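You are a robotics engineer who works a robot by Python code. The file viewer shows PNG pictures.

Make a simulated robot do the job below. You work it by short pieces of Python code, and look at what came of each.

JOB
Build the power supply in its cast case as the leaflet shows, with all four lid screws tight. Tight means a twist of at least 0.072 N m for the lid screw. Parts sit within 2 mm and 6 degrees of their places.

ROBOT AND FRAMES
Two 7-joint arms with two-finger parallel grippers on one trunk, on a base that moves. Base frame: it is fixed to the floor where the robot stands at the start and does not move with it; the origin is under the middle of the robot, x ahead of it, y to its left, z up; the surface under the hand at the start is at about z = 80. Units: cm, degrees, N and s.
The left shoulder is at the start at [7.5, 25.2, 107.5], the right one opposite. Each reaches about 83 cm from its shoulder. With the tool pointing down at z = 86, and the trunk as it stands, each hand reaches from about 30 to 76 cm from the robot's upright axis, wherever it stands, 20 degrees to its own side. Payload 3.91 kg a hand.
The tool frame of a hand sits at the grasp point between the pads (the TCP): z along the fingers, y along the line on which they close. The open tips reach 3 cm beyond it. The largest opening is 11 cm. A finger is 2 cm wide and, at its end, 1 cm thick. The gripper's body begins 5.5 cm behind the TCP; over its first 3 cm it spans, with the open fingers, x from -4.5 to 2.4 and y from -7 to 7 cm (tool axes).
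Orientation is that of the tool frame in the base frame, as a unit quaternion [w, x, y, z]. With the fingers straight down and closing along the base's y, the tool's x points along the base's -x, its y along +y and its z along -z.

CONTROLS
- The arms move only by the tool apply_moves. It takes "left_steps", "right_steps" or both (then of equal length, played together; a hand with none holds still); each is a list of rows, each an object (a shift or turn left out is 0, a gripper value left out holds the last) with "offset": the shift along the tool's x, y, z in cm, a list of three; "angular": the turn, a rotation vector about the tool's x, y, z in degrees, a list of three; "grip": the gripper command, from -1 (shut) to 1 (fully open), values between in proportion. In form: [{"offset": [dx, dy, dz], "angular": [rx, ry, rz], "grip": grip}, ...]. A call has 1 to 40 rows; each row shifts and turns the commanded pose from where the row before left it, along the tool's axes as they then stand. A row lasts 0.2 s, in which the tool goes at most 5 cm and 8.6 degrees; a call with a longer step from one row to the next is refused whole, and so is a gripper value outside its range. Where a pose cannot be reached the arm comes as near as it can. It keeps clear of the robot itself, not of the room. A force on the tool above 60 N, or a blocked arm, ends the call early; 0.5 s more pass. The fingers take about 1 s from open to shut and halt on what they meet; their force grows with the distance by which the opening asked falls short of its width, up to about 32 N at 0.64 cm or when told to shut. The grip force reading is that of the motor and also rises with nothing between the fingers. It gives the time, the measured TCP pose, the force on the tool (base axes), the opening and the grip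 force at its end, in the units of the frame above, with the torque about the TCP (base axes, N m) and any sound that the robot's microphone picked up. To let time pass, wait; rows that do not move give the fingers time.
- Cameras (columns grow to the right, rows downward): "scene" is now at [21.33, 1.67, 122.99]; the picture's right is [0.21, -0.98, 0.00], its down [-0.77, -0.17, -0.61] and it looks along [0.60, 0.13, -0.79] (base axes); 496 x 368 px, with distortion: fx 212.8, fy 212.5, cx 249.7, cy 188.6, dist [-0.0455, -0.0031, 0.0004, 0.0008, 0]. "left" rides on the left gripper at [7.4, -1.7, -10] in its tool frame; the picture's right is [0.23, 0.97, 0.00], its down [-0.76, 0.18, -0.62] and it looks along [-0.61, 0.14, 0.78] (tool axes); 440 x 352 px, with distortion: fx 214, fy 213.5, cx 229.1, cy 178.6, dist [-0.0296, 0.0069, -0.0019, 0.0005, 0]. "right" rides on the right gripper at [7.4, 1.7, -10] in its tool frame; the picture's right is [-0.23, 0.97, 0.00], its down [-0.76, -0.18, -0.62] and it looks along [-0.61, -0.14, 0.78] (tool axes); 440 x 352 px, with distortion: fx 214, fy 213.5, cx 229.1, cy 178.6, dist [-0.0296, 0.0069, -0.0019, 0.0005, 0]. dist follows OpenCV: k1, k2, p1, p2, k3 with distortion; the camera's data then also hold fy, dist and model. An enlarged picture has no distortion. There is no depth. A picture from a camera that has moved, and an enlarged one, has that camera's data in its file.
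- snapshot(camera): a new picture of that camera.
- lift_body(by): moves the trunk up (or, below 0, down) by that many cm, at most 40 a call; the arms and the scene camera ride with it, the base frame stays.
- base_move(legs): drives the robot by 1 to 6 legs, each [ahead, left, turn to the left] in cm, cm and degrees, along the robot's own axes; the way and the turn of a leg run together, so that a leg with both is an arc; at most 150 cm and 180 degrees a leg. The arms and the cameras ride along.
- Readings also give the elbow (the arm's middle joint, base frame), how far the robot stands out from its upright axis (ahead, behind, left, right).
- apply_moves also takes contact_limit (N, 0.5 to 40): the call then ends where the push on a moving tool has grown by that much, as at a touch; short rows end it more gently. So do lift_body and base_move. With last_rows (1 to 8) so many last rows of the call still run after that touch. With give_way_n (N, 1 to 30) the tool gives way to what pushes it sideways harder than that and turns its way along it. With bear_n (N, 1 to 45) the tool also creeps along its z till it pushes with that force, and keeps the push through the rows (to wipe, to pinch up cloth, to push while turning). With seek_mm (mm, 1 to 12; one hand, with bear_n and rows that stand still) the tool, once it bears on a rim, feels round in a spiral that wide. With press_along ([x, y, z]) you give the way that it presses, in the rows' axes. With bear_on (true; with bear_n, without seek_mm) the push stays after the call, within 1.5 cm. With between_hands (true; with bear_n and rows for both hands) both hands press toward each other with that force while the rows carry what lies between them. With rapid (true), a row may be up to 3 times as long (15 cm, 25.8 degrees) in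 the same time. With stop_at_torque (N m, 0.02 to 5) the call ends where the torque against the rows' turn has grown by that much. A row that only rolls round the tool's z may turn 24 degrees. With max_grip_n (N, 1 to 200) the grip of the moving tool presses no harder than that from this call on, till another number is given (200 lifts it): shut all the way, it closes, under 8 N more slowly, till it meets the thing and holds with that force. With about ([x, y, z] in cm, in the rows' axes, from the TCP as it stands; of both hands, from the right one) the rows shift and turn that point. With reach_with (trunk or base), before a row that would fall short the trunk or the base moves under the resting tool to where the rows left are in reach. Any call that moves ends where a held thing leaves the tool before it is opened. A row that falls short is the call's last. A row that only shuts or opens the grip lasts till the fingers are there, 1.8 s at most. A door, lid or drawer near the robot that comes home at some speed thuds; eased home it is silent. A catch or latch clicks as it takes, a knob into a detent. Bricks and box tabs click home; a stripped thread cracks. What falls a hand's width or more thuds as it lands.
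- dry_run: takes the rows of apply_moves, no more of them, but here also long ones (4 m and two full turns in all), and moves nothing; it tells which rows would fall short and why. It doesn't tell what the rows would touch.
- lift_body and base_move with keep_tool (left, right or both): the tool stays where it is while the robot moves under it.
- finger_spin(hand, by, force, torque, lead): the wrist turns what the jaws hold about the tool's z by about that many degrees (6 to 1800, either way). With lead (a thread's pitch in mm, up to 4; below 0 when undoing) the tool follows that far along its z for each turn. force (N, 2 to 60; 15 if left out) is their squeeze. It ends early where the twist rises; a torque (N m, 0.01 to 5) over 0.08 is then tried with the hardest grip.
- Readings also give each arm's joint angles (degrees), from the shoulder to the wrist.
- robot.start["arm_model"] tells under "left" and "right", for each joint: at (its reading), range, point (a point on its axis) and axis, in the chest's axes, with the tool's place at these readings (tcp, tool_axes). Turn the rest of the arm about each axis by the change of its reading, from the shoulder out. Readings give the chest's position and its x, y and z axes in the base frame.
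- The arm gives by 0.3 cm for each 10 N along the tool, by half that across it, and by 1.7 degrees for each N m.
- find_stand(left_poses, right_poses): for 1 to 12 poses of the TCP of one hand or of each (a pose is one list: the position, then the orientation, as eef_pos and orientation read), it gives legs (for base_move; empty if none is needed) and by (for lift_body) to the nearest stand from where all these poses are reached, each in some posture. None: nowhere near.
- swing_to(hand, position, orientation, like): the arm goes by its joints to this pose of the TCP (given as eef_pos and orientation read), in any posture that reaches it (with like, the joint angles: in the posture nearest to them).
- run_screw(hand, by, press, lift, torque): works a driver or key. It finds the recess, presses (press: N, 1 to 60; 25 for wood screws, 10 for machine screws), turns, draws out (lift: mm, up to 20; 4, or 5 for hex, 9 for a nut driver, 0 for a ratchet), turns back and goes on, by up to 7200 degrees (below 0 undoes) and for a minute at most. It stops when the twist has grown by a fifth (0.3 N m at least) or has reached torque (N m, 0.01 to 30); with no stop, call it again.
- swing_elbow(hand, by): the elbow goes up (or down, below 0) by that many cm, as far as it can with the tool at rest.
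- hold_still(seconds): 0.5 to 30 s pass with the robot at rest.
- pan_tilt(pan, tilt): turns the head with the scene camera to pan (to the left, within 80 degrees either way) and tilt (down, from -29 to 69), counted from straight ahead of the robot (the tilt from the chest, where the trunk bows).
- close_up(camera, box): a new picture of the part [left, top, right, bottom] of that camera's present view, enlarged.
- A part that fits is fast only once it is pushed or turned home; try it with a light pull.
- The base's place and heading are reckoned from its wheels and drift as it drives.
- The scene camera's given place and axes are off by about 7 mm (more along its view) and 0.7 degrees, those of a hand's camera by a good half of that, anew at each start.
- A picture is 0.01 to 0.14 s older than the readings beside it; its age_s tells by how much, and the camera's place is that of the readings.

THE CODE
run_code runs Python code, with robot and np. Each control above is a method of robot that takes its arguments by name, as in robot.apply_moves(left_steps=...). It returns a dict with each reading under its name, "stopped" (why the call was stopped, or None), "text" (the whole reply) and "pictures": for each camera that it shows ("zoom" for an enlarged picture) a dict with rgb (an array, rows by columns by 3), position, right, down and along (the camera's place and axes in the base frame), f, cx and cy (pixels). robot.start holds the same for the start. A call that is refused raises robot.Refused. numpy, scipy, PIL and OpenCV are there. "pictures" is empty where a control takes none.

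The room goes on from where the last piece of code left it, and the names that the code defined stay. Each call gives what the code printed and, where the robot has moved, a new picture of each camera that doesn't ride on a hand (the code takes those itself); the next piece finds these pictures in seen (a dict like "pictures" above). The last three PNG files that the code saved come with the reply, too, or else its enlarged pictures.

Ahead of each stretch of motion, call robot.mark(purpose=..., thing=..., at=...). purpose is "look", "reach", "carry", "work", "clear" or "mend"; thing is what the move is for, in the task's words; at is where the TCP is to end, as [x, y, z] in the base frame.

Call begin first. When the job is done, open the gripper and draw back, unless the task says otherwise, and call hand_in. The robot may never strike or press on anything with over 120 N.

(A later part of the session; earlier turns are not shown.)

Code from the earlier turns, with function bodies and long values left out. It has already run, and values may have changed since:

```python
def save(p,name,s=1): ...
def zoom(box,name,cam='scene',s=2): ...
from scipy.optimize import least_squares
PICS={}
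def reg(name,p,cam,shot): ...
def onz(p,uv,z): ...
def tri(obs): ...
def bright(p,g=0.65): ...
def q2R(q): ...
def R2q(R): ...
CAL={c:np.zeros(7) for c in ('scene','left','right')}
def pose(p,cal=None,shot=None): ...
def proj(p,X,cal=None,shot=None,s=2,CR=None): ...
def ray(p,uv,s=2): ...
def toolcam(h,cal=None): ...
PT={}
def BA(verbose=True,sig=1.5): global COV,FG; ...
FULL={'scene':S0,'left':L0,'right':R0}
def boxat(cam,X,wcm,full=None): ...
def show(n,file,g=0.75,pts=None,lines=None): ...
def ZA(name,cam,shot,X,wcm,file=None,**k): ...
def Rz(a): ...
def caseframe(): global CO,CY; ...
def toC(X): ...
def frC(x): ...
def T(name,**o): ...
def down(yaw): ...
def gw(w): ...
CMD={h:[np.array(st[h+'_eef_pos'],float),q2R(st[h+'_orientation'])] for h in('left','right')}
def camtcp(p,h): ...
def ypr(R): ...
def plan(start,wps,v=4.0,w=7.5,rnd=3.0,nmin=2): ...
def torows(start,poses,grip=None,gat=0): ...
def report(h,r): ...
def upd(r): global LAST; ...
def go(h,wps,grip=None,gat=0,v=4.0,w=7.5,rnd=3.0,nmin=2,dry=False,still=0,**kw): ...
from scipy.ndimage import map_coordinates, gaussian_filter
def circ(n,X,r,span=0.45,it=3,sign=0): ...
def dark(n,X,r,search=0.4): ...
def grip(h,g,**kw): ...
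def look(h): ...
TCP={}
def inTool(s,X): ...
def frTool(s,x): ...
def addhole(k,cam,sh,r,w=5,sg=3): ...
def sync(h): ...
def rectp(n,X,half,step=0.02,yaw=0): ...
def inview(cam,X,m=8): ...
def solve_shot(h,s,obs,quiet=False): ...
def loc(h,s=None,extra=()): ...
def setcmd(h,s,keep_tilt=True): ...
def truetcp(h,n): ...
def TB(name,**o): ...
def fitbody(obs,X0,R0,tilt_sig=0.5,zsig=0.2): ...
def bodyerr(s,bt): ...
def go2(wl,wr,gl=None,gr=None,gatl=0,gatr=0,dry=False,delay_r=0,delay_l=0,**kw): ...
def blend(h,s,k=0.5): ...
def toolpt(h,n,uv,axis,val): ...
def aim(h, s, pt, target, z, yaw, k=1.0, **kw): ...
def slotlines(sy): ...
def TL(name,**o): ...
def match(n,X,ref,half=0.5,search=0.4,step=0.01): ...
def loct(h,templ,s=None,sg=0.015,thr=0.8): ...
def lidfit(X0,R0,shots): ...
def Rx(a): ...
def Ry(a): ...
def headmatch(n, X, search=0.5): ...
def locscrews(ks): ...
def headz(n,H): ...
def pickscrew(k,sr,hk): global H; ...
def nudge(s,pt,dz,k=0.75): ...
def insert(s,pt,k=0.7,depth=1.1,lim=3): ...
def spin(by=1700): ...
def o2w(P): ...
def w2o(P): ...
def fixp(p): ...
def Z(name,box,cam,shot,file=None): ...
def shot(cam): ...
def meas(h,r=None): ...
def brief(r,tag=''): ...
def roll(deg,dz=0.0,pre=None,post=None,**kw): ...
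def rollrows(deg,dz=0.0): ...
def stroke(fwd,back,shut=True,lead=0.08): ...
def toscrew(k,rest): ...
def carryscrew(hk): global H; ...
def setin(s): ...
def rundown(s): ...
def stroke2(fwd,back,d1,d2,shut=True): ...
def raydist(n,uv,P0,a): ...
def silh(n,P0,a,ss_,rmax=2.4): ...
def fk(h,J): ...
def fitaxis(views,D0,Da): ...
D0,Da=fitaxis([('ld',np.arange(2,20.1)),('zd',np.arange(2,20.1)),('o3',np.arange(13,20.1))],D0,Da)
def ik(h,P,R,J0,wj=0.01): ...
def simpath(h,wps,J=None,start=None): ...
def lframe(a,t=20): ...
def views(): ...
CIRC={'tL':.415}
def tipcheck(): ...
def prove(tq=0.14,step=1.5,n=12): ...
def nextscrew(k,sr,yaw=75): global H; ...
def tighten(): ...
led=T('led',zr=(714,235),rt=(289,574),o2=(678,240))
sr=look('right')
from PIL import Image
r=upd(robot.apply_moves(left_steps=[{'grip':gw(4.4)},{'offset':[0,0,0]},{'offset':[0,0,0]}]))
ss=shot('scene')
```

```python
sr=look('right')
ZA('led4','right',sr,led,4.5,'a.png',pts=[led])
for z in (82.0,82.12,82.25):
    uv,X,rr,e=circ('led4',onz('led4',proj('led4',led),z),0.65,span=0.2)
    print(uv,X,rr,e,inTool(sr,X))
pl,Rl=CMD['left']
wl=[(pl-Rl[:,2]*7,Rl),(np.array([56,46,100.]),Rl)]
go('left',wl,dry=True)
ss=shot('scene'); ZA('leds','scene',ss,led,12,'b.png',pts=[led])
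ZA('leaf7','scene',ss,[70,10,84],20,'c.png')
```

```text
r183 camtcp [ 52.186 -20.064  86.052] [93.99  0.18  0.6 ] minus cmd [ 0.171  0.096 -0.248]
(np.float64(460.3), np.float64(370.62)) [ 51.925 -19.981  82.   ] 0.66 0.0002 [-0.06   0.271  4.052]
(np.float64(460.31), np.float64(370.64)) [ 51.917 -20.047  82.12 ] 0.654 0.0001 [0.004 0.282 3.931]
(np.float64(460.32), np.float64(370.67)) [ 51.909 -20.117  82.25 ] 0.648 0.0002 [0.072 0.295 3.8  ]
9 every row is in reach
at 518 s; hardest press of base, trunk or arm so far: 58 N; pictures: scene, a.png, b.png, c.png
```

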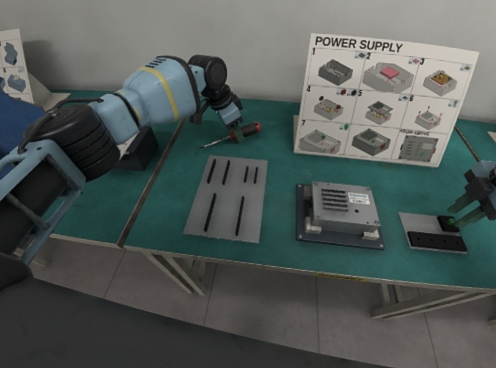

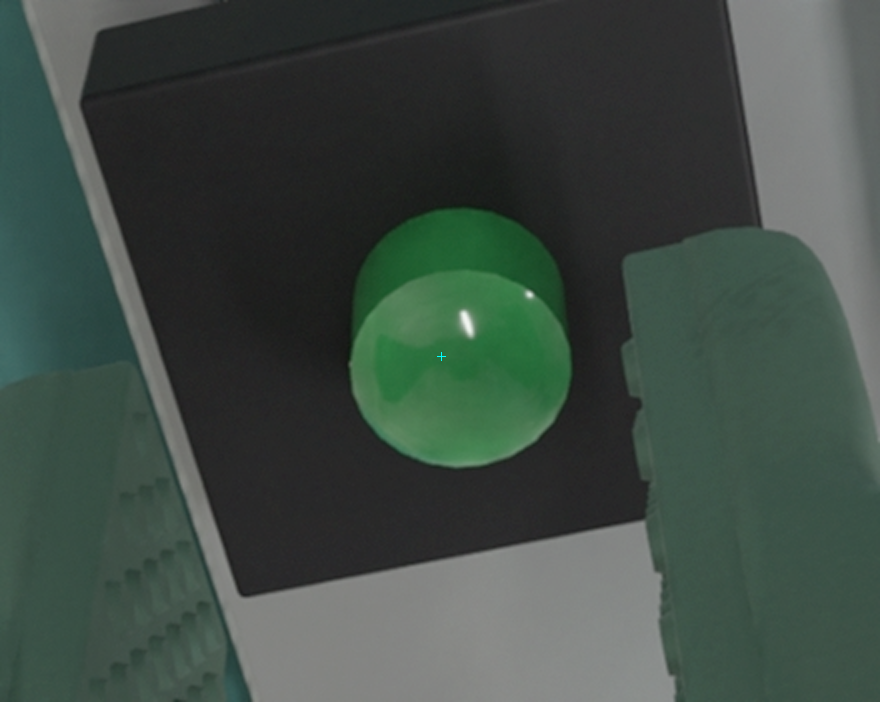

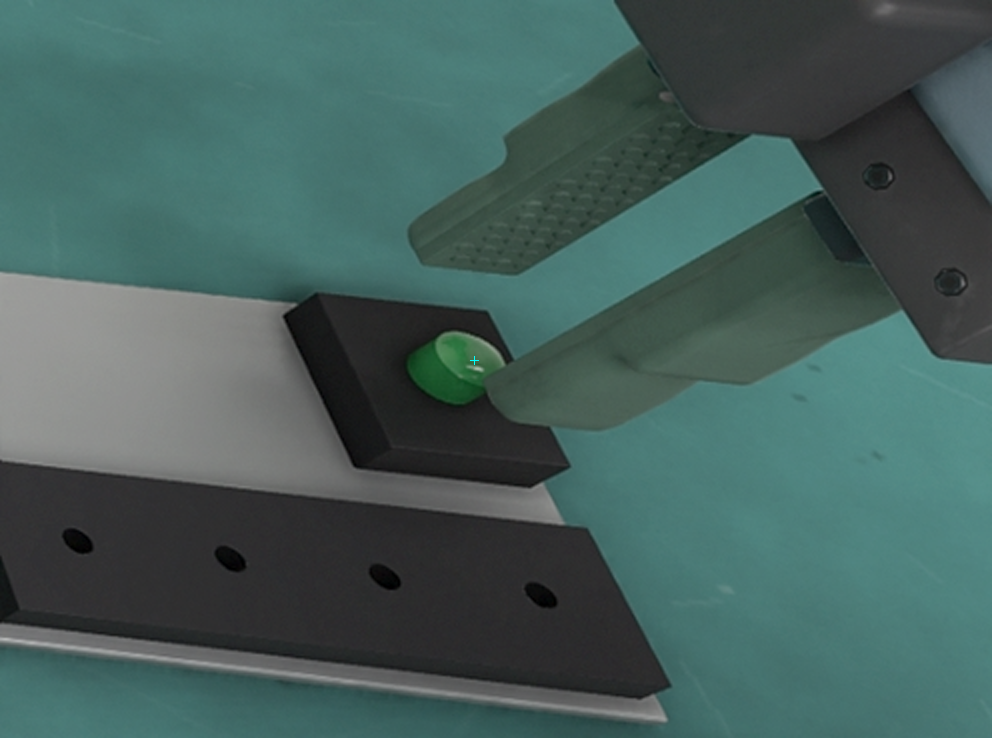

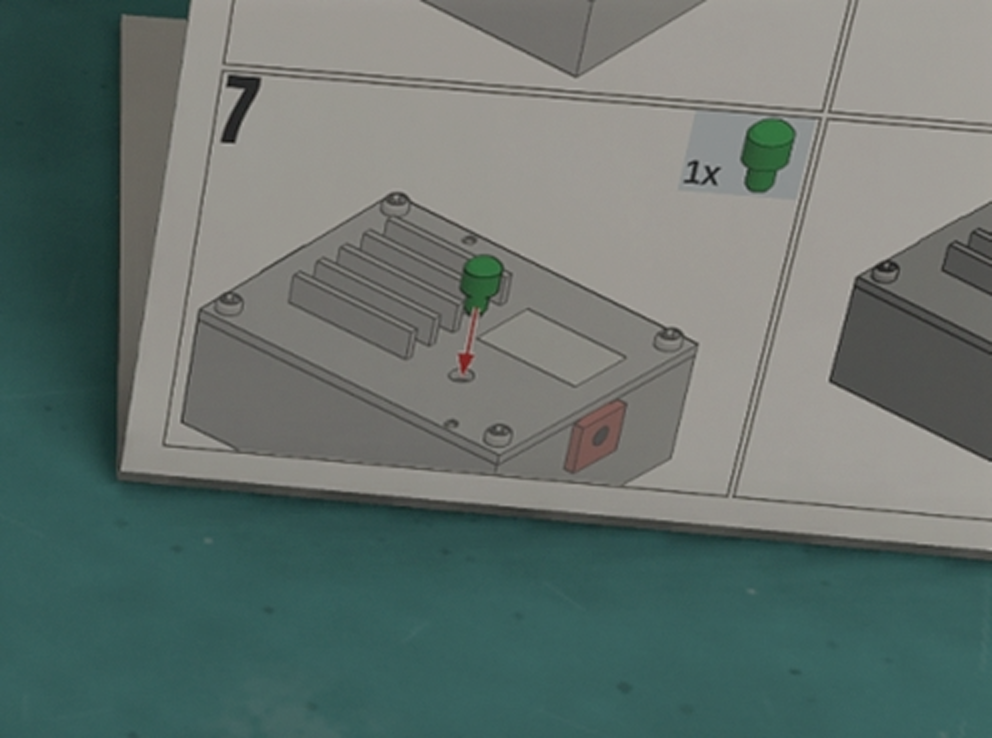

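```python
robot.mark(purpose='reach',thing='green lens',at=[51.95,-20.05,84.6])
pr,Rr=CMD['right']
r=go2(wl,[(pr+[-0.2,0.0,-1.25],Rr)],gl=gw(7),gatl=4)
sr=look('right')
ZA('led5','right',sr,led,4.5,'a.png',pts=[led])
for z in (82.0,82.12,82.25):
    uv,X,rr,e=circ('led5',onz('led5',proj('led5',[51.92,-20.05,82.12]),z),0.65,span=0.25)
    print(uv,X,rr,e,inTool(sr,X))
ss=shot('scene'); ZA('leds','scene',ss,led,12,'b.png',pts=[led])
```

```text
left t 520.2 stopped None | pos [55.95 46.19 99.97] ypr [-51.78  11.2  -14.24] | cmd [ 56.  46. 100.] [-51.78  11.05 -14.05] 
   F [-0.1, 0.0, 0.5] T [0.01, -0.03, -0.02] w 6.99 gf 0.1 J [121.6, 52.6, -72.3, 98.8, 94.4, -89.3, -4.8]
   extra {"left joints allow a turn about the tool's z of": [160.0, -180.0], "right joints allow a turn about the tool's z of": [230.0, -110.0], 'hardest press of base, trunk or arm so far': '58 N', 'stops so far': 1}
right t 520.2 stopped None | pos [ 52.15 -20.07  84.87] ypr [93.97  0.06  0.57] | cmd [ 51.815 -20.16   85.05 ] [93.8  0.  -0. ] 
   F [-0.5, -0.1, -0.2] T [-0.04, 0.02, 0.01] w 2.57 gf 0.0 J [100.4, 62.9, -68.4, 96.1, 81.2, -93.3, -63.0]
   extra {"left joints allow a turn about the tool's z of": [160.0, -180.0], "right joints allow a turn about the tool's z of": [230.0, -110.0], 'hardest press of base, trunk or arm so far': '58 N', 'stops so far': 1}
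r185 camtcp [ 52.102 -20.112  84.739] [93.93  0.17  0.5 ] minus cmd [ 0.287  0.048 -0.311]
(np.float64(437.34), np.float64(351.31)) [ 52.05  -20.097  82.   ] 0.657 0.0002 [0.004 0.06  2.739]
(np.float64(437.39), np.float64(351.34)) [ 52.039 -20.168  82.12 ] 0.651 0.0003 [0.073 0.076 2.618]
(np.float64(437.37), np.float64(351.33)) [ 52.028 -20.245  82.25 ] 0.644 0.0001 [0.149 0.092 2.487]
at 520 s; hardest press of base, trunk or arm so far: 58 N; pictures: scene, a.png, b.png
```

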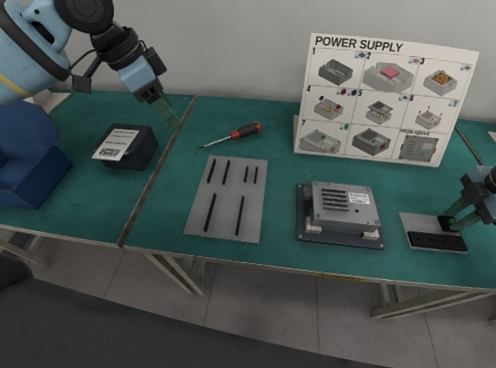

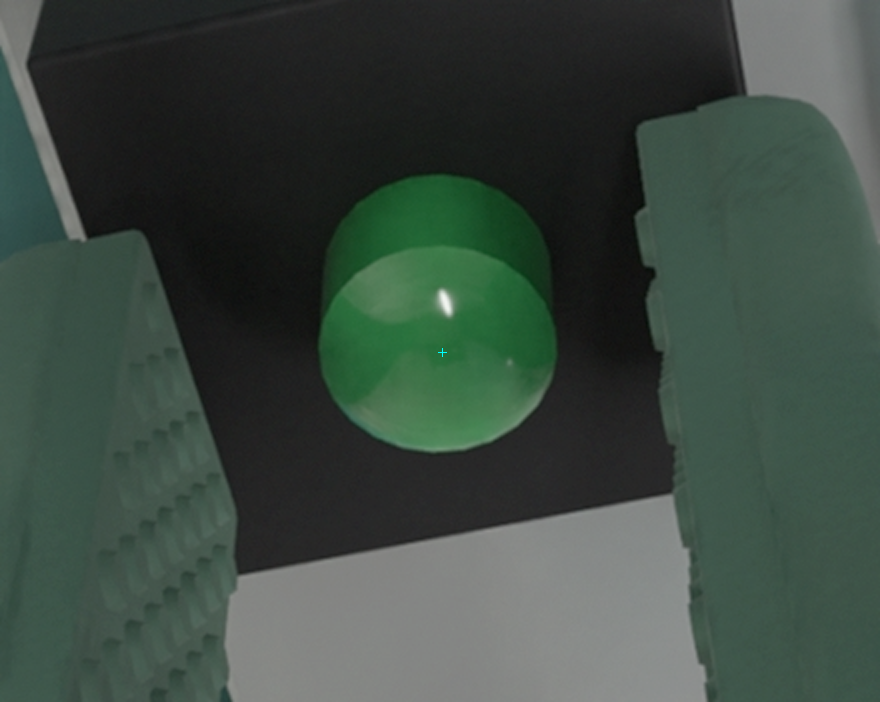

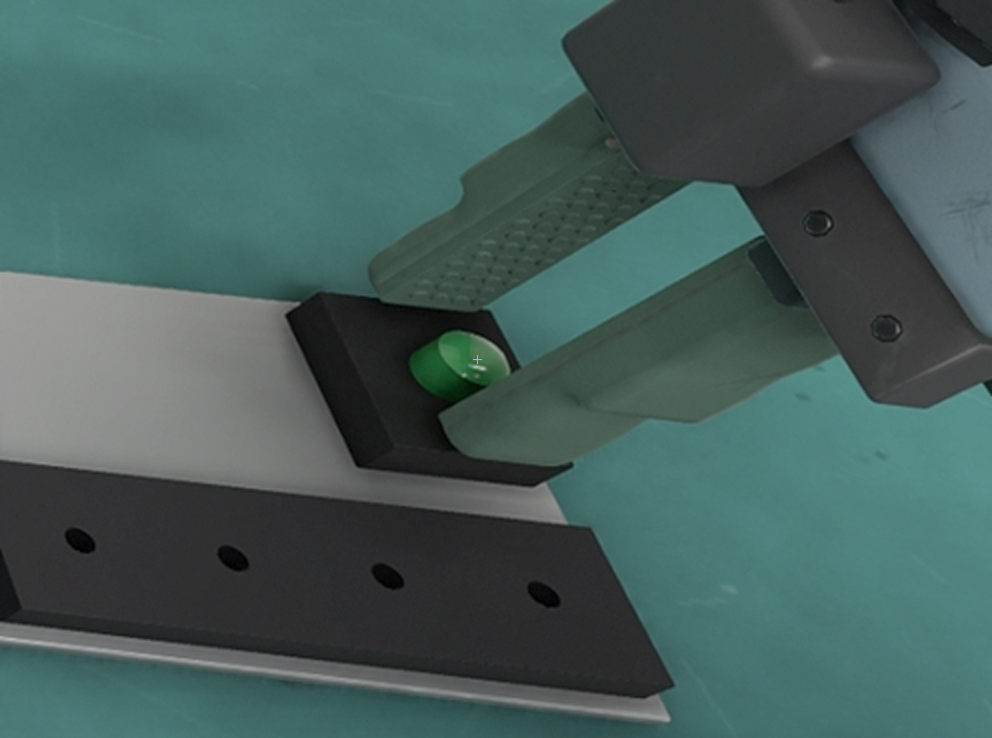

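```python
uv,X,rr,e=circ('led5',[52.039,-20.168,82.12],0.65,span=0.2)
th=np.linspace(0,2*np.pi,360)
for hh in (0.7,0.8,0.85,0.9,1.0):
    ring=X+np.c_[rr*np.cos(th),rr*np.sin(th),-hh+0*th]
    u=proj('led5',ring); i=u[:,1].argmin(); print(hh,u[i])
# finger tip corners
for n,uv_,y in (('L',(143,232),-1.285),('R',(637,125),1.285)):
    print(n,toolpt('right','led5',uv_,2,3.0))
```

```text
0.7 [437.425 183.781]
0.8 [437.326 175.311]
0.85 [437.276 171.11 ]
0.9 [437.227 166.93 ]
1.0 [437.13  158.637]
L [ 0.952 -1.374  3.   ]
R [0.96 1.37 3.  ]
at 520 s; hardest press of base, trunk or arm so far: 58 N; pictures: none, as the robot has not moved
```

```python
robot.mark(purpose='reach',thing='green lens',at=[52.05,-20.15,84.57])
pr,Rr=CMD['right']
d=np.array([-0.05,-0.03,-0.16])
r=upd(robot.apply_moves(right_steps=[{'offset':list(Rr.T@d)},{'grip':-1}],max_grip_n=24)); CMD['right'][0]=pr+d; report('right',r)
sr=look('right')
ZA('led6','right',sr,led,4.5,'a.png',pts=[led])
uv,X,rr,e=circ('led6',[52.039,-20.168,82.12],0.65,span=0.25); print(uv,X,rr,e,inTool(sr,X))
```

```text
right t 521.5 stopped None | pos [ 52.05 -20.16  84.65] ypr [94.13  0.06  0.57] | cmd [ 51.765 -20.19   84.89 ] [93.8  0.  -0. ] 
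   F [-0.3, 0.2, 0.2] T [0.0, 0.0, 0.0] w 1.18 gf 20.1 J [100.2, 63.0, -68.4, 96.1, 81.2, -93.1, -63.1]
   extra {"right joints allow a turn about the tool's z of": [230.0, -110.0], 'hardest press of base, trunk or arm so far': '58 N', 'stops so far': 1}
r187 camtcp [ 51.984 -20.097  84.773] [93.89  0.27  0.59] minus cmd [ 0.219  0.093 -0.117]
(np.float64(449.34), np.float64(373.64)) [ 52.014 -20.037  82.12 ] 0.659 0.0039 [-0.032 -0.019  2.654]
at 522 s; hardest press of base, trunk or arm so far: 58 N; pictures: scene, a.png
```

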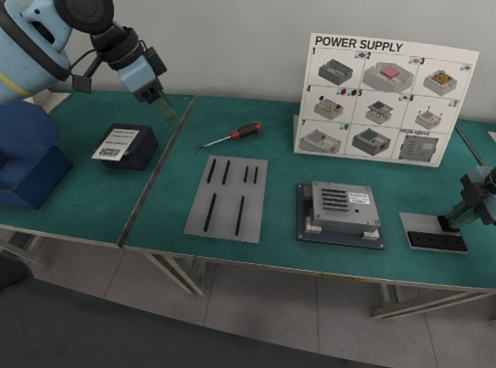

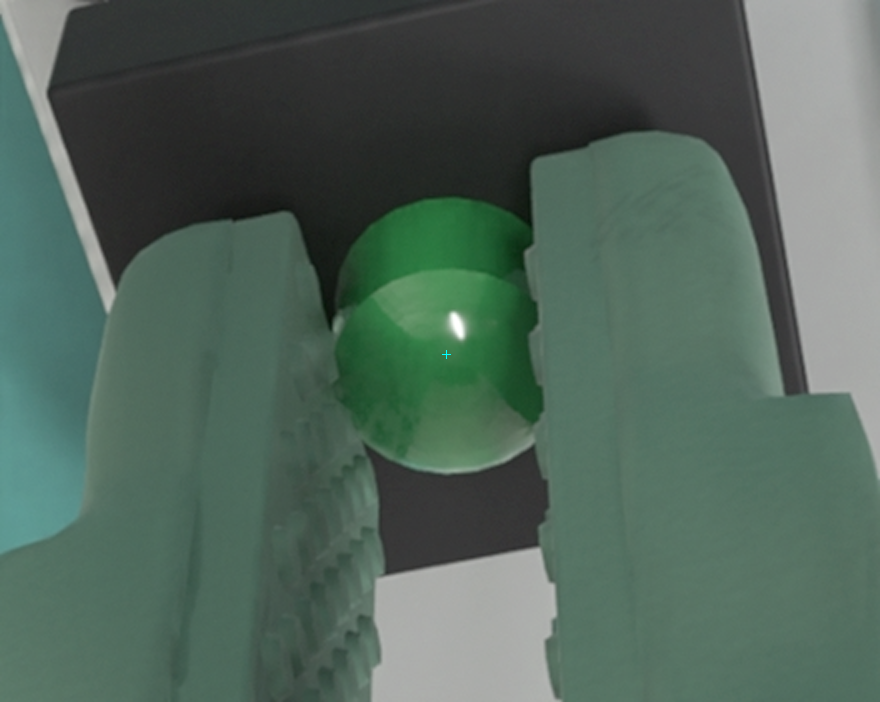

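```python
H=PT['tL']
robot.mark(purpose='carry',thing='green lens',at=[H[0],H[1],88.8])
pr,Rr=CMD['right']
p1=pr+[0,0,1.5]
poses=[(pr+[0,0,0.3],Rr),(pr+[0,0,0.8],Rr),(p1,Rr)]+plan([p1,Rr],[(np.array([pr[0],pr[1],93.5]),Rr),(np.array([H[0],H[1],94.0]),Rr),(np.array([H[0],H[1],91.5]),Rr)],v=3.5)
rows=torows(CMD['right'],poses,None,0)
print(len(rows),robot.dry_run(right_steps=rows)['text'])
r=upd(robot.apply_moves(right_steps=rows)); CMD['right']=[poses[-1][0].copy(),poses[-1][1].copy()]; report('right',r)
s=loc('right')
ZA('led7','right',s,H+[0,0,1.5],6,'a.png',pts=[H])
ss=shot('scene'); ZA('leds7','scene',ss,H+[0,0,1.5],10,'b.png',pts=[H])
```

```text
15 every row is in reach
right t 524.9 stopped None | pos [48.24  3.48 91.4 ] ypr [94.13  0.06  0.57] | cmd [48.139  3.628 91.5  ] [93.8  0.  -0. ] 
   F [1.0, 0.4, 0.2] T [-0.02, -0.03, -0.02] w 1.18 gf 19.6 J [114.2, 39.2, -76.5, 109.8, 87.8, -99.8, -24.3]
   extra {"right joints allow a turn about the tool's z of": [190.0, -140.0], 'hardest press of base, trunk or arm so far': '58 N', 'stops so far': 1}
r188 camtcp [48.231  3.601 91.375] [93.88  0.3   0.52] minus cmd [ 0.092 -0.027 -0.125]
 used ['tL_r188', 'fNL_r188', 'pF_r188', 'fFR_r188', 'fNR_r188']
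 shot r188 [-0.055 -0.117 -0.056 -0.122  0.043 -0.079] res [-0.4 -1.2  0.1  1.   0.4  0.6 -0.2  0.6  0.3  0.5]
 true TCP [48.26   3.49  91.361] [93.97  0.34  0.64] minus cmd [ 0.121 -0.138 -0.139]
at 525 s; hardest press of base, trunk or arm so far: 58 N; pictures: scene, a.png, b.png
```

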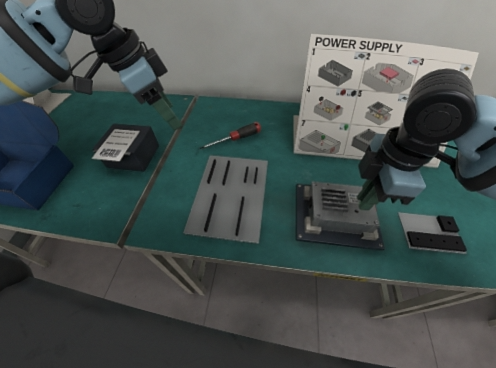

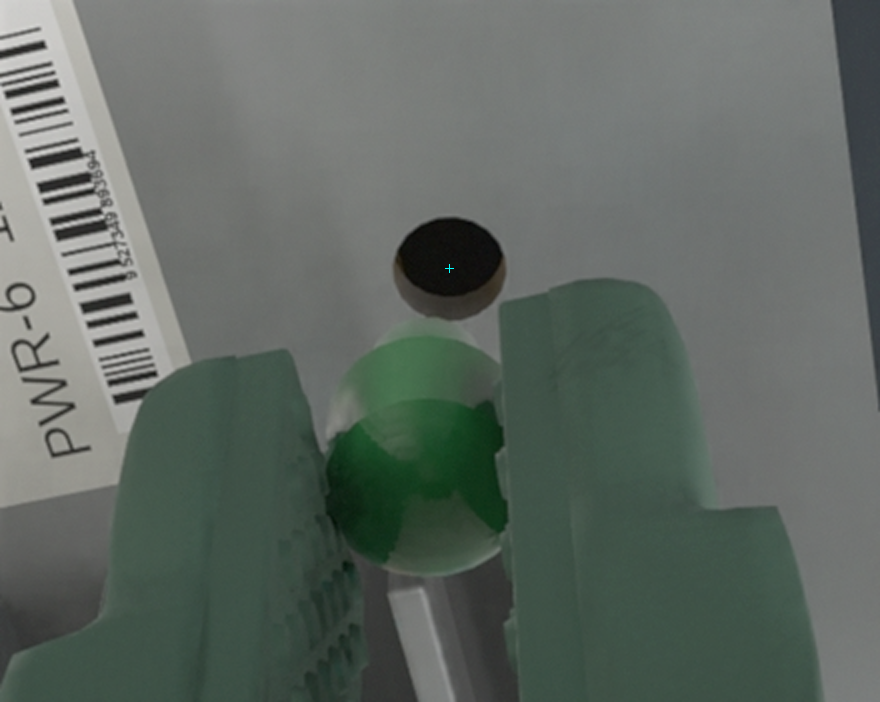

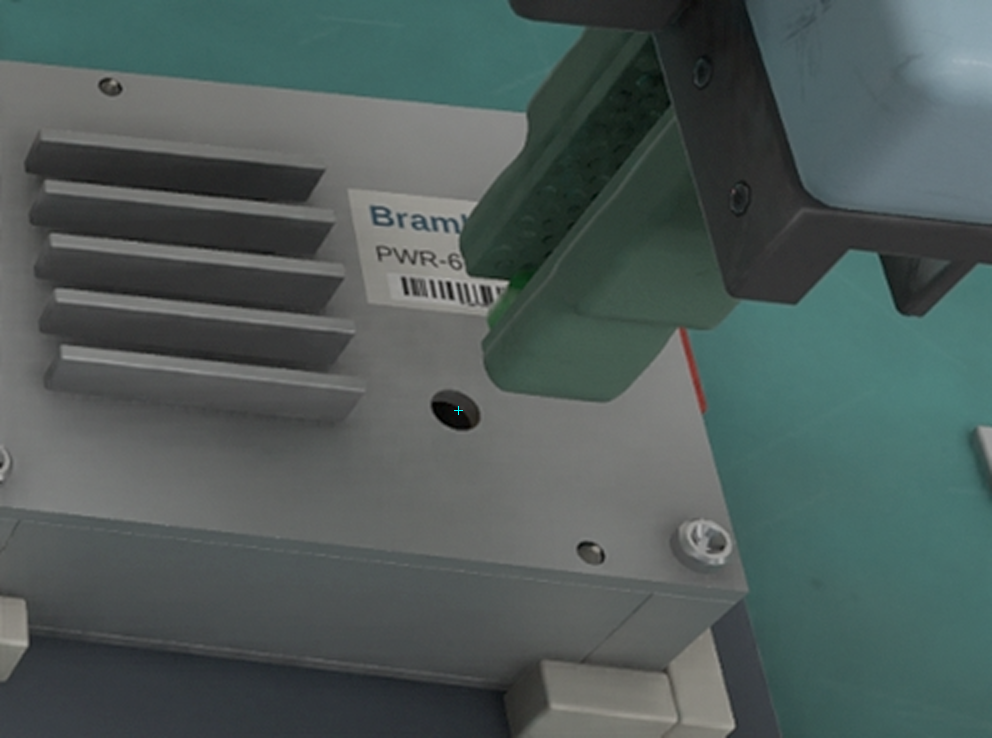

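```python
a,b=TCP[s]
def ringT(c,r,n=60):
    th=np.linspace(0,2*np.pi,n); return np.array([frTool(s,np.array(c)+[r*np.cos(t),r*np.sin(t),0]) for t in th])
ZA('led8','right',s,frTool(s,[0.1,0,3.2]),3.0,'a.png')
```

```text
at 525 s; hardest press of base, trunk or arm so far: 58 N; pictures: a.png
```

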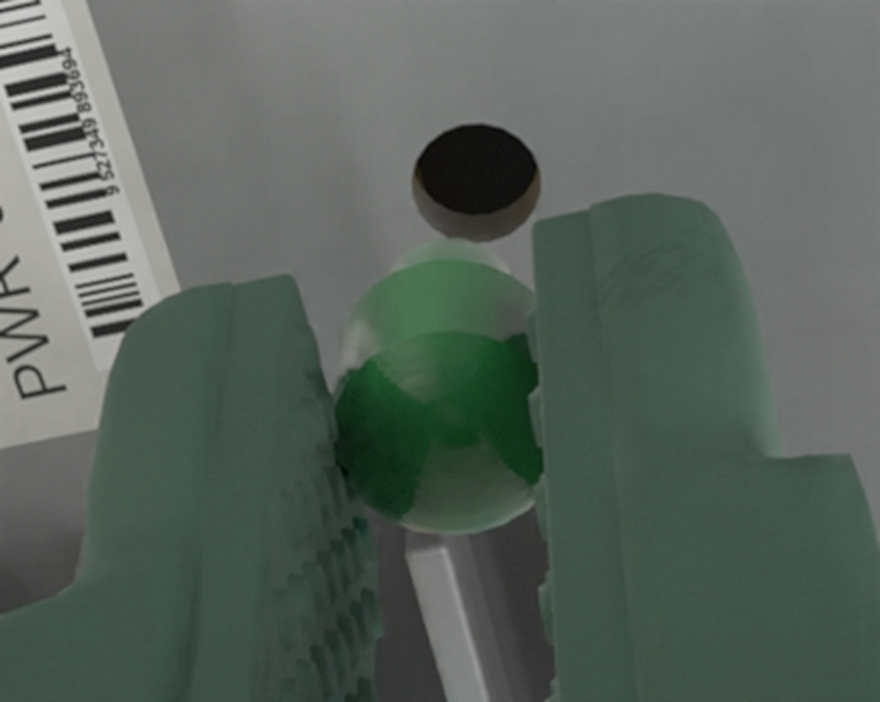

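```python
top=[(455,331),(400,341),(372,357),(345,390),(336,430),(352,481),(385,516),(448,534),(500,524),(530,505),(510,342)]
bot=[(450,260),(400,270),(370,290),(347,325),(500,270),(528,290)]
stem=[(452,238),(420,245),(398,261),(485,245),(507,265)]
def res(x,dz=(0,0.8)):
    o=[]
    for pts,d in zip((top,bot),dz):
        for uv in pts:
            p=toolpt('right','led8',uv,2,x[2]+d); o.append(np.hypot(p[0]-x[0],p[1]-x[1])-0.65)
    return o
f=least_squares(res,[0.05,0,2.5]); print(f.x,np.round(f.fun,3)); LC=f.x
for rs in (0.36,0.38,0.4,0.41):
    g=least_squares(lambda x:[np.hypot(*(toolpt('right','led8',uv,2,LC[2]+0.8+x[0])[:2]-LC[:2]-[0,x[1]]))-rs for uv in stem],[0.8,0]); print(rs,g.x,np.round(g.fun,3))
show('led8','a.png',lines=[ringT(LC,0.65),ringT(LC+[0,0,0.8],0.65),ringT(LC+[0,0,1.6],0.4)])
print(frTool(s,LC+[0,0,1.6])-H, inTool(s,H))
```

```text
[-0.003  0.001  2.612] [-0.008 -0.004  0.001 -0.    -0.007 -0.012  0.006  0.008  0.002 -0.008  0.005  0.005  0.01   0.007 -0.004  0.003 -0.012]
0.36 [0.88  0.006] [-0.013 -0.004  0.018  0.001  0.014]
0.38 [0.831 0.004] [-0.008 -0.003  0.01   0.003  0.006]
0.4 [0.782 0.003] [-0.003 -0.002  0.003  0.004 -0.001]
0.41 [0.758 0.003] [-0.001 -0.001 -0.     0.005 -0.004]
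[ 0.144 -0.088  1.658] [-0.083  0.15   5.87 ]
at 525 s; hardest press of base, trunk or arm so far: 58 N; pictures: a.png
```

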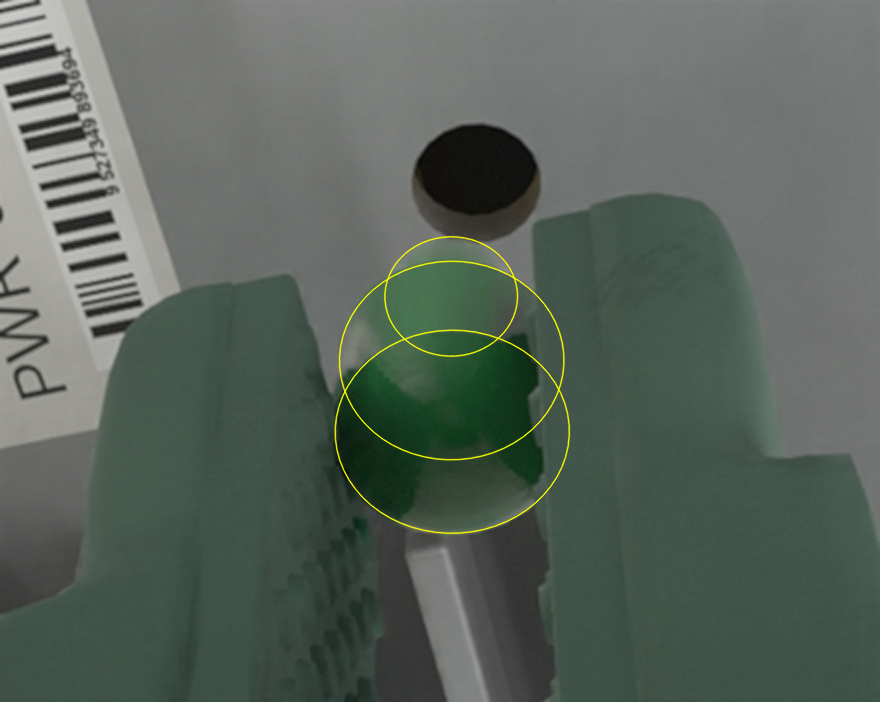

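```python
def toolproj(n,X,s_=2):
    p=PICS[n]; t,Q=toolcam('right'); f=p['f']*(1+CAL['right'][6]); c=(np.atleast_2d(X)-t)@Q
    u=np.c_[p['cx']+f*c[:,0]/c[:,2],p['cy']+f*c[:,1]/c[:,2]]
    return (u+0.5)*s_-0.5
def tcirc(n,c,r,angs,span=0.08):
    p=PICS[n]; im=gaussian_filter(p['rgb'].astype(float),(0.6,0.6,0)); c=np.array(c,float); th=np.radians(angs)
    for it in range(3):
        rr=np.linspace(r-span,r+span,161)
        G=c+np.stack([np.outer(np.cos(th),rr),np.outer(np.sin(th),rr),np.zeros((len(th),161))],-1)
        uv=toolproj(n,G.reshape(-1,3),1)
        v=np.stack([map_coordinates(im[...,k],[uv[:,1],uv[:,0]],order=3,mode='nearest').reshape(len(th),161) for k in range(3)],-1)
        g=np.linalg.norm(np.gradient(v,axis=1),axis=2); E=G[np.arange(len(th)),g.argmax(1),:2]
        f=least_squares(lambda x:np.linalg.norm(E-x[:2],axis=1)-x[2],[c[0],c[1],r],loss='cauchy',f_scale=0.004)
        c[:2]=f.x[:2]; r=f.x[2]; span=0.04
    return c.round(4),round(r,4),np.median(abs(f.fun)).round(4)
angs=np.r_[np.arange(-60,36,3),np.arange(135,240,3)]
print('led4',tcirc('led4',[0.004,0.282,3.931],0.65,angs))
print('led5',tcirc('led5',[0.073,0.076,2.618],0.65,angs))
print('led6',tcirc('led6',[0,0,2.618],0.65,angs))
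print('led8',tcirc('led8',[0,0,2.618],0.65,angs))
for n,uvs in (('led4',[(82,102),(243,596)]),('led5',[(29,63)]),('led6',[(49,91)])):
    print(n,[toolpt('right',n,uv,2,{'led4':3.931,'led5':2.618,'led6':2.618}[n]+0.8) for uv in uvs])
```

```text
led4 (array([0.004, 0.282, 3.931]), np.float64(0.652), np.float64(0.0015))
led5 (array([0.074, 0.076, 2.618]), np.float64(0.6485), np.float64(0.0016))
led6 (array([-0.01 , -0.016,  2.618]), np.float64(0.6554), np.float64(0.0015))
led8 (array([-0.014, -0.015,  2.618]), np.float64(0.6538), np.float64(0.0024))
led4 [array([ 1.803, -1.579,  4.731]), array([-1.726, -1.569,  4.731])]
led5 [array([ 1.863, -1.776,  3.418])]
led6 [array([ 1.766, -1.854,  3.418])]
at 525 s; hardest press of base, trunk or arm so far: 58 N; pictures: none, as the robot has not moved
```

```python
LC=np.array([0.045,-0.002,2.52]); ptL=LC+TCP[s][1].T@np.array([0,0,-1.6]); print(ptL, frTool(s,ptL)-H)
CIRC0=dict(CIRC); CIRC.clear()
s_prev=s
s,e=nudge(s,ptL,0.5,0.8)
ZA('led9','right',s,frTool(s,[0.1,0,3.2]),3.0,'a.png')
th=np.linspace(0,2*np.pi,60); HR=H+np.c_[0.415*np.cos(th),0.415*np.sin(th),0*th]
show('led9','b.png',lines=[ringT(LC,0.65),ringT(ptL,0.4),HR])
print(inTool(s,H))
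```

```text
[0.062 0.009 4.12 ] [ 0.14  -0.155  1.749]
right t 526.6 stopped None | pos [48.31  3.63 90.18] ypr [94.13  0.06  0.57] | cmd [48.147  3.614 90.112] [93.97  0.34  0.64] 
   F [-1.1, -0.4, 0.1] T [-0.01, 0.0, 0.04] w 1.18 gf 19.2 J [112.8, 39.1, -77.2, 109.8, 86.3, -98.7, -24.4]
   extra {"right joints allow a turn about the tool's z of": [200.0, -140.0], 'hardest press of base, trunk or arm so far': '58 N', 'stops so far': 1}
r190 camtcp [48.343  3.555 90.058] [93.97  0.26  0.48] minus cmd [ 0.196 -0.059 -0.054]
 used ['fNL_r190', 'pF_r190', 'fFR_r190', 'fNR_r190']
 shot r190 [ 0.041  0.071  0.064 -0.065  0.039  0.017] res [-0.1  0.7  0.3 -0.3 -0.2  0.2 -0.1 -0.1]
 true TCP [48.311  3.668 90.062] [93.98  0.23  0.55] minus cmd [ 0.163  0.054 -0.05 ]
err [0.184 0.017 0.45 ]
[0.07  0.195 4.569]
at 527 s; hardest press of base, trunk or arm so far: 58 N; pictures: scene, a.png, b.png
```

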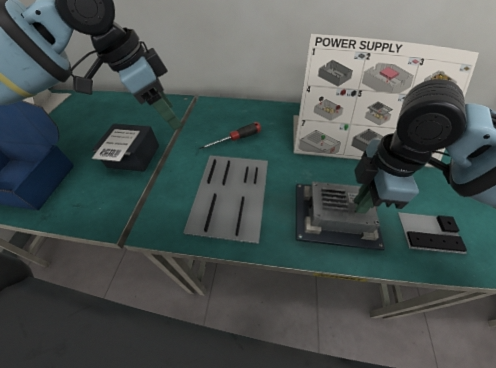

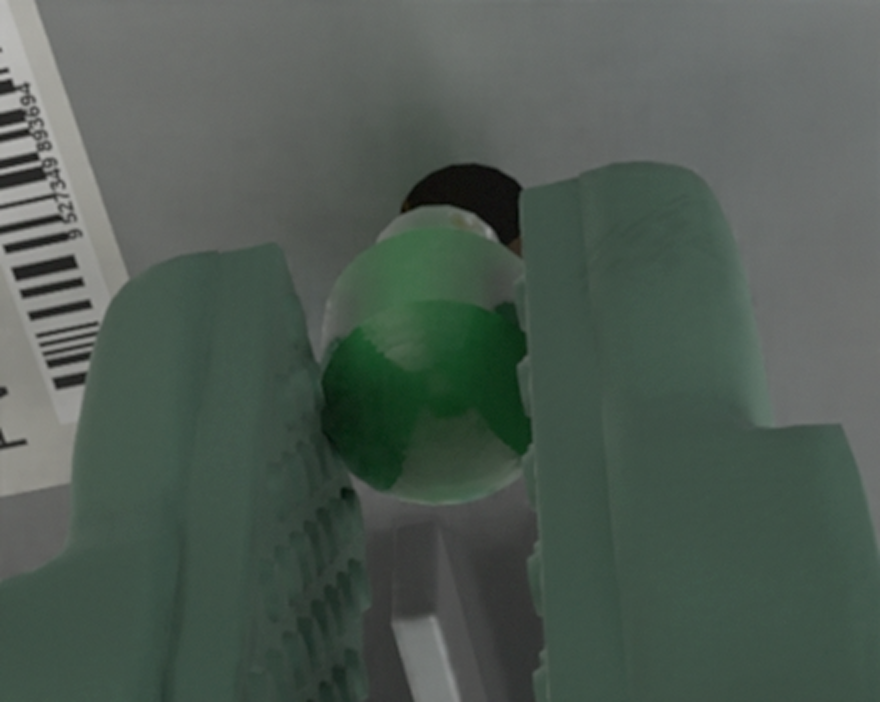

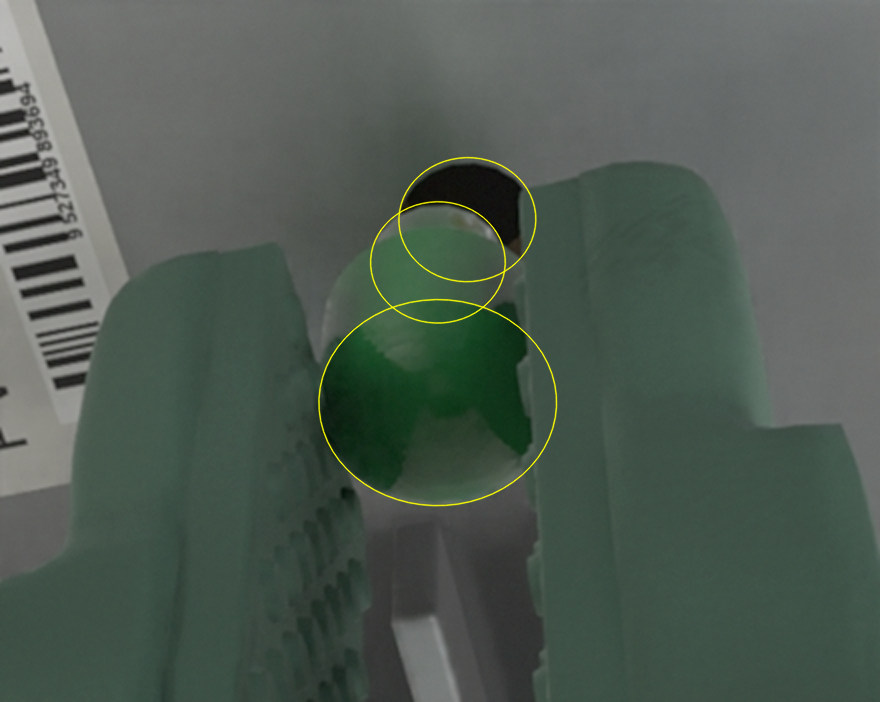

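```python
s,e=nudge(s,ptL,0.3,0.75)
ZA('led10','right',s,frTool(s,[0.1,0,3.2]),3.0,'a.png')
show('led10','b.png',lines=[ringT(LC,0.65),ringT(ptL,0.4),HR])
print(inTool(s,H))
```

```text
right t 527.4 stopped None | pos [48.05  3.78 90.01] ypr [94.13  0.22  0.58] | cmd [48.173  3.655 89.912] [93.98  0.23  0.55] 
   F [-0.3, -0.8, 0.7] T [-0.04, -0.03, 0.01] w 1.18 gf 19.3 J [112.7, 39.2, -77.2, 110.3, 86.2, -98.6, -24.0]
   extra {"right joints allow a turn about the tool's z of": [190.0, -140.0], 'hardest press of base, trunk or arm so far': '58 N', 'stops so far': 1}
r191 camtcp [47.998  3.684 89.872] [94.02  0.28  0.58] minus cmd [-0.174  0.028 -0.041]
 used ['fNL_r191', 'pF_r191', 'fFR_r191', 'fNR_r191']
 shot r191 [-0.075  0.069 -0.005 -0.051 -0.029 -0.002] res [-0.2  0.7  0.2 -0.2 -0.3  0.2 -0.1 -0.2]
 true TCP [48.088  3.73  89.926] [94.01  0.31  0.63] minus cmd [-0.084  0.074  0.014]
err [-0.033  0.084  0.314]
[ 0.152 -0.016  4.433]
at 527 s; hardest press of base, trunk or arm so far: 58 N; pictures: scene, a.png, b.png
```

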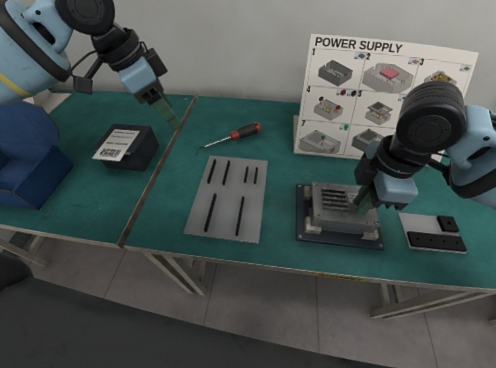

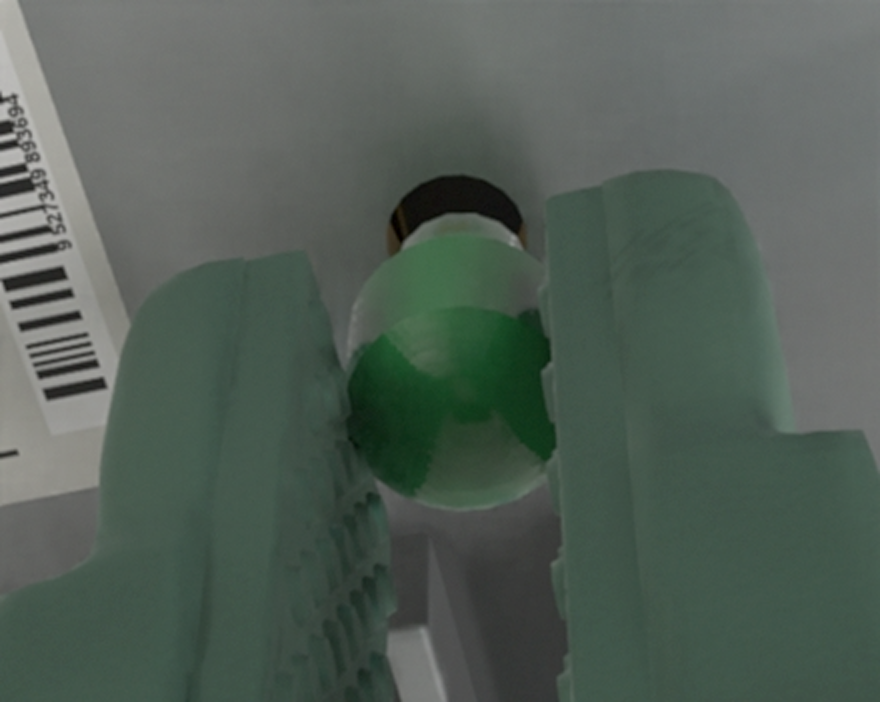

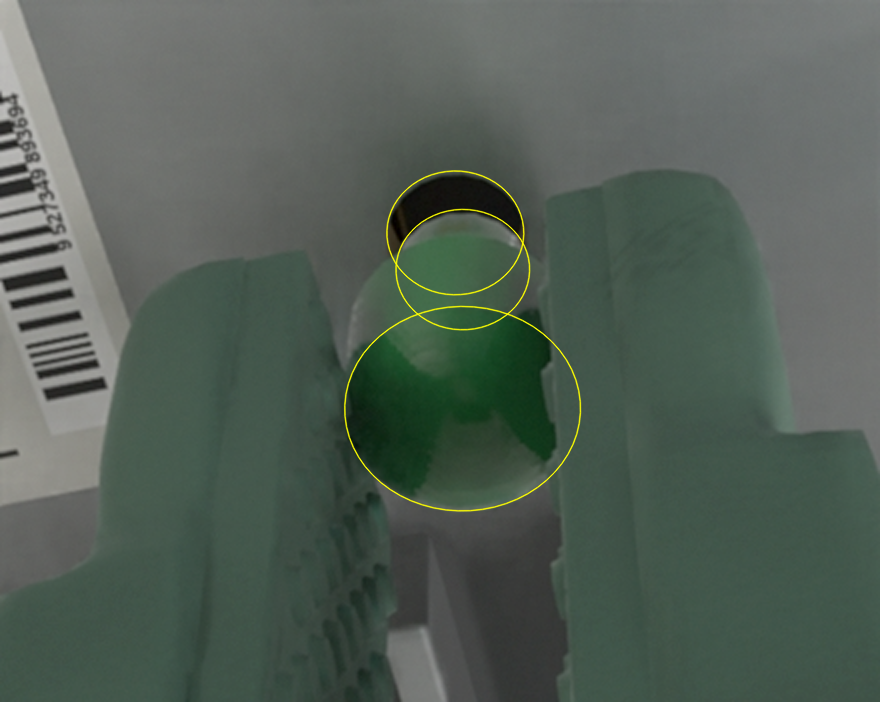

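```python
s,e=insert(s,ptL,k=0.7,depth=0.85,lim=4)
ZA('led11','right',s,frTool(s,[0.1,0,3.2]),3.0,'a.png')
show('led11','b.png',lines=[ringT(LC,0.65),ringT(ptL,0.4),HR])
print(inTool(s,H))
```

```text
right t 530.3 stopped stopped in row 11 (right hand): the force on the tool changed by as much as was asked; the commanded pose now lies on the row's line, as far along as the tool got | pos [48.16  3.73 88.93] ypr [94.13  0.06  0.57] | cmd [48.111  3.671 88.762] [94.01  0.31  0.63] 
   F [-0.7, 1.1, -1.1] T [0.04, -0.03, 0.04] w 1.18 gf 19.3 J [111.5, 39.3, -77.7, 110.3, 85.0, -97.7, -24.4]
   extra {"right joints allow a turn about the tool's z of": [200.0, -140.0], 'heard': 'snap', 'hardest press of base, trunk or arm so far': '58 N', 'stops so far': 1, 'stopped in row 11 (right hand)': "the force on the tool changed by as much as was asked; the commanded pose now lies on the row's line, as far along as the tool got"}
r192 camtcp [48.104  3.795 88.841] [94.01  0.19  0.59] minus cmd [-0.056  0.065 -0.089]
 used ['fNL_r192', 'fFR_r192', 'fNR_r192']
 shot r192 [-0.043 -0.059 -0.069  0.03  -0.024  0.009] res [-0.1  0.1  0.  -0.1 -0.  -0.2]
 true TCP [48.137  3.694 88.853] [93.99  0.2   0.56] minus cmd [-0.023 -0.036 -0.077]
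err [ 0.008  0.043 -0.759]
[0.098 0.016 3.361]
at 530 s; hardest press of base, trunk or arm so far: 58 N; pictures: scene, a.png, b.png
```

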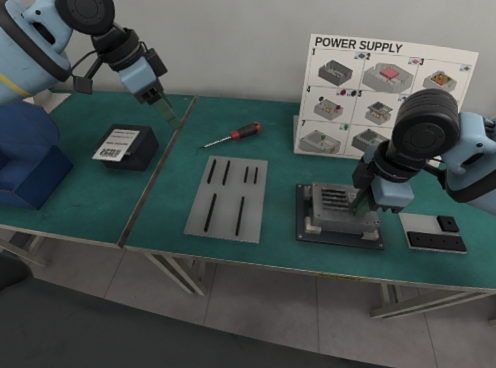

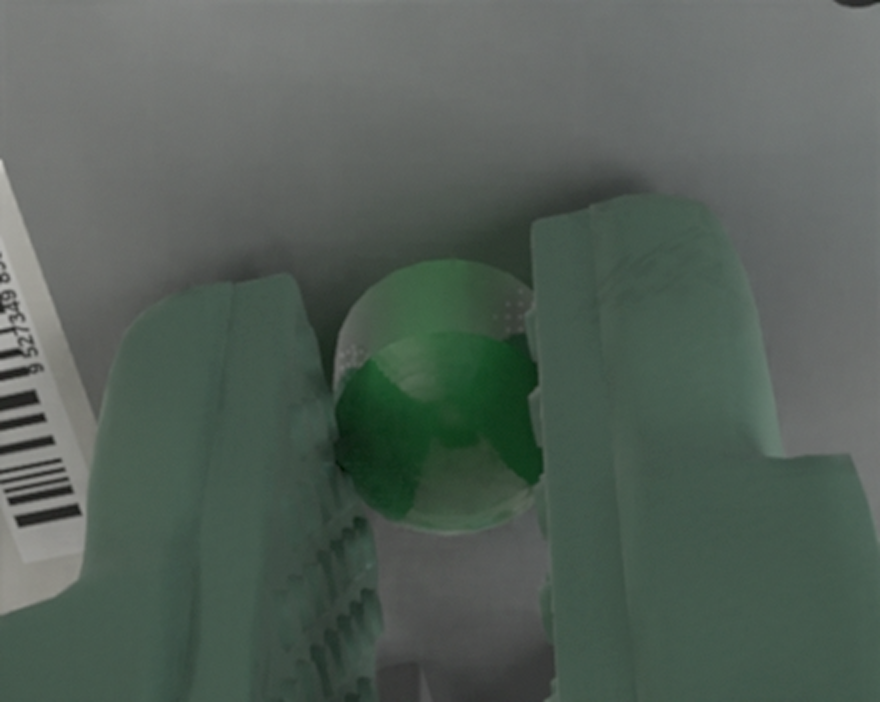

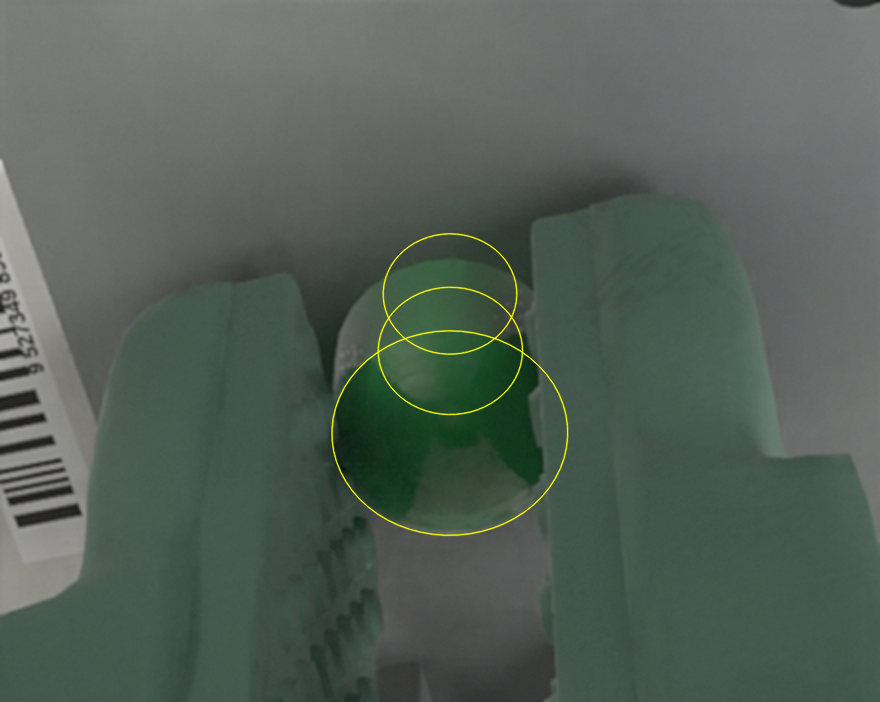

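```python
robot.mark(purpose='work',thing='green lens',at=[48.14,3.68,88.8])
r=upd(robot.apply_moves(right_steps=[{'offset':[0,0,0.06]}]*4+[{'offset':[0,0,0]}]*3,contact_limit=9)); report('right',r)
s=loc('right'); print(frTool(s,ptL)-H)
ZA('led12','right',s,frTool(s,[0.1,0,3.2]),3.0,'a.png',lines=[ringT(LC,0.65)])
print(tcirc('led12',LC,0.65,angs))
```

```text
right t 531.9 stopped None | pos [48.18  3.73 88.93] ypr [94.13 -0.02  0.49] | cmd [48.16  3.73 88.93] [94.13  0.06  0.57] 
   F [-3.3, -0.6, 2.9] T [-0.01, 0.08, 0.01] w 1.18 gf 19.1 J [111.5, 39.2, -77.7, 110.0, 85.0, -97.9, -24.5]
   extra {'left_mean force': [0.01, 0.18, 0.04], 'right_mean force': [-2.67, -0.9, 1.49], "right joints allow a turn about the tool's z of": [200.0, -140.0], 'hardest press of base, trunk or arm so far': '58 N', 'stops so far': 1}
r193 camtcp [48.123  3.792 88.839] [94.02  0.07  0.51] minus cmd [-0.037  0.062 -0.091]
 used ['fNL_r193', 'fFR_r193', 'fNR_r193']
 shot r193 [-0.044 -0.058 -0.072  0.025 -0.024  0.015] res [-0.1  0.2  0.  -0.1 -0.1 -0.3]
 true TCP [48.157  3.691 88.855] [94.    0.08  0.49] minus cmd [-0.003 -0.039 -0.075]
[ 0.019  0.035 -0.757]
(array([ 0.059, -0.004,  2.52 ]), np.float64(0.6364), np.float64(0.0059))
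at 532 s; hardest press of base, trunk or arm so far: 58 N; pictures: scene, a.png
```

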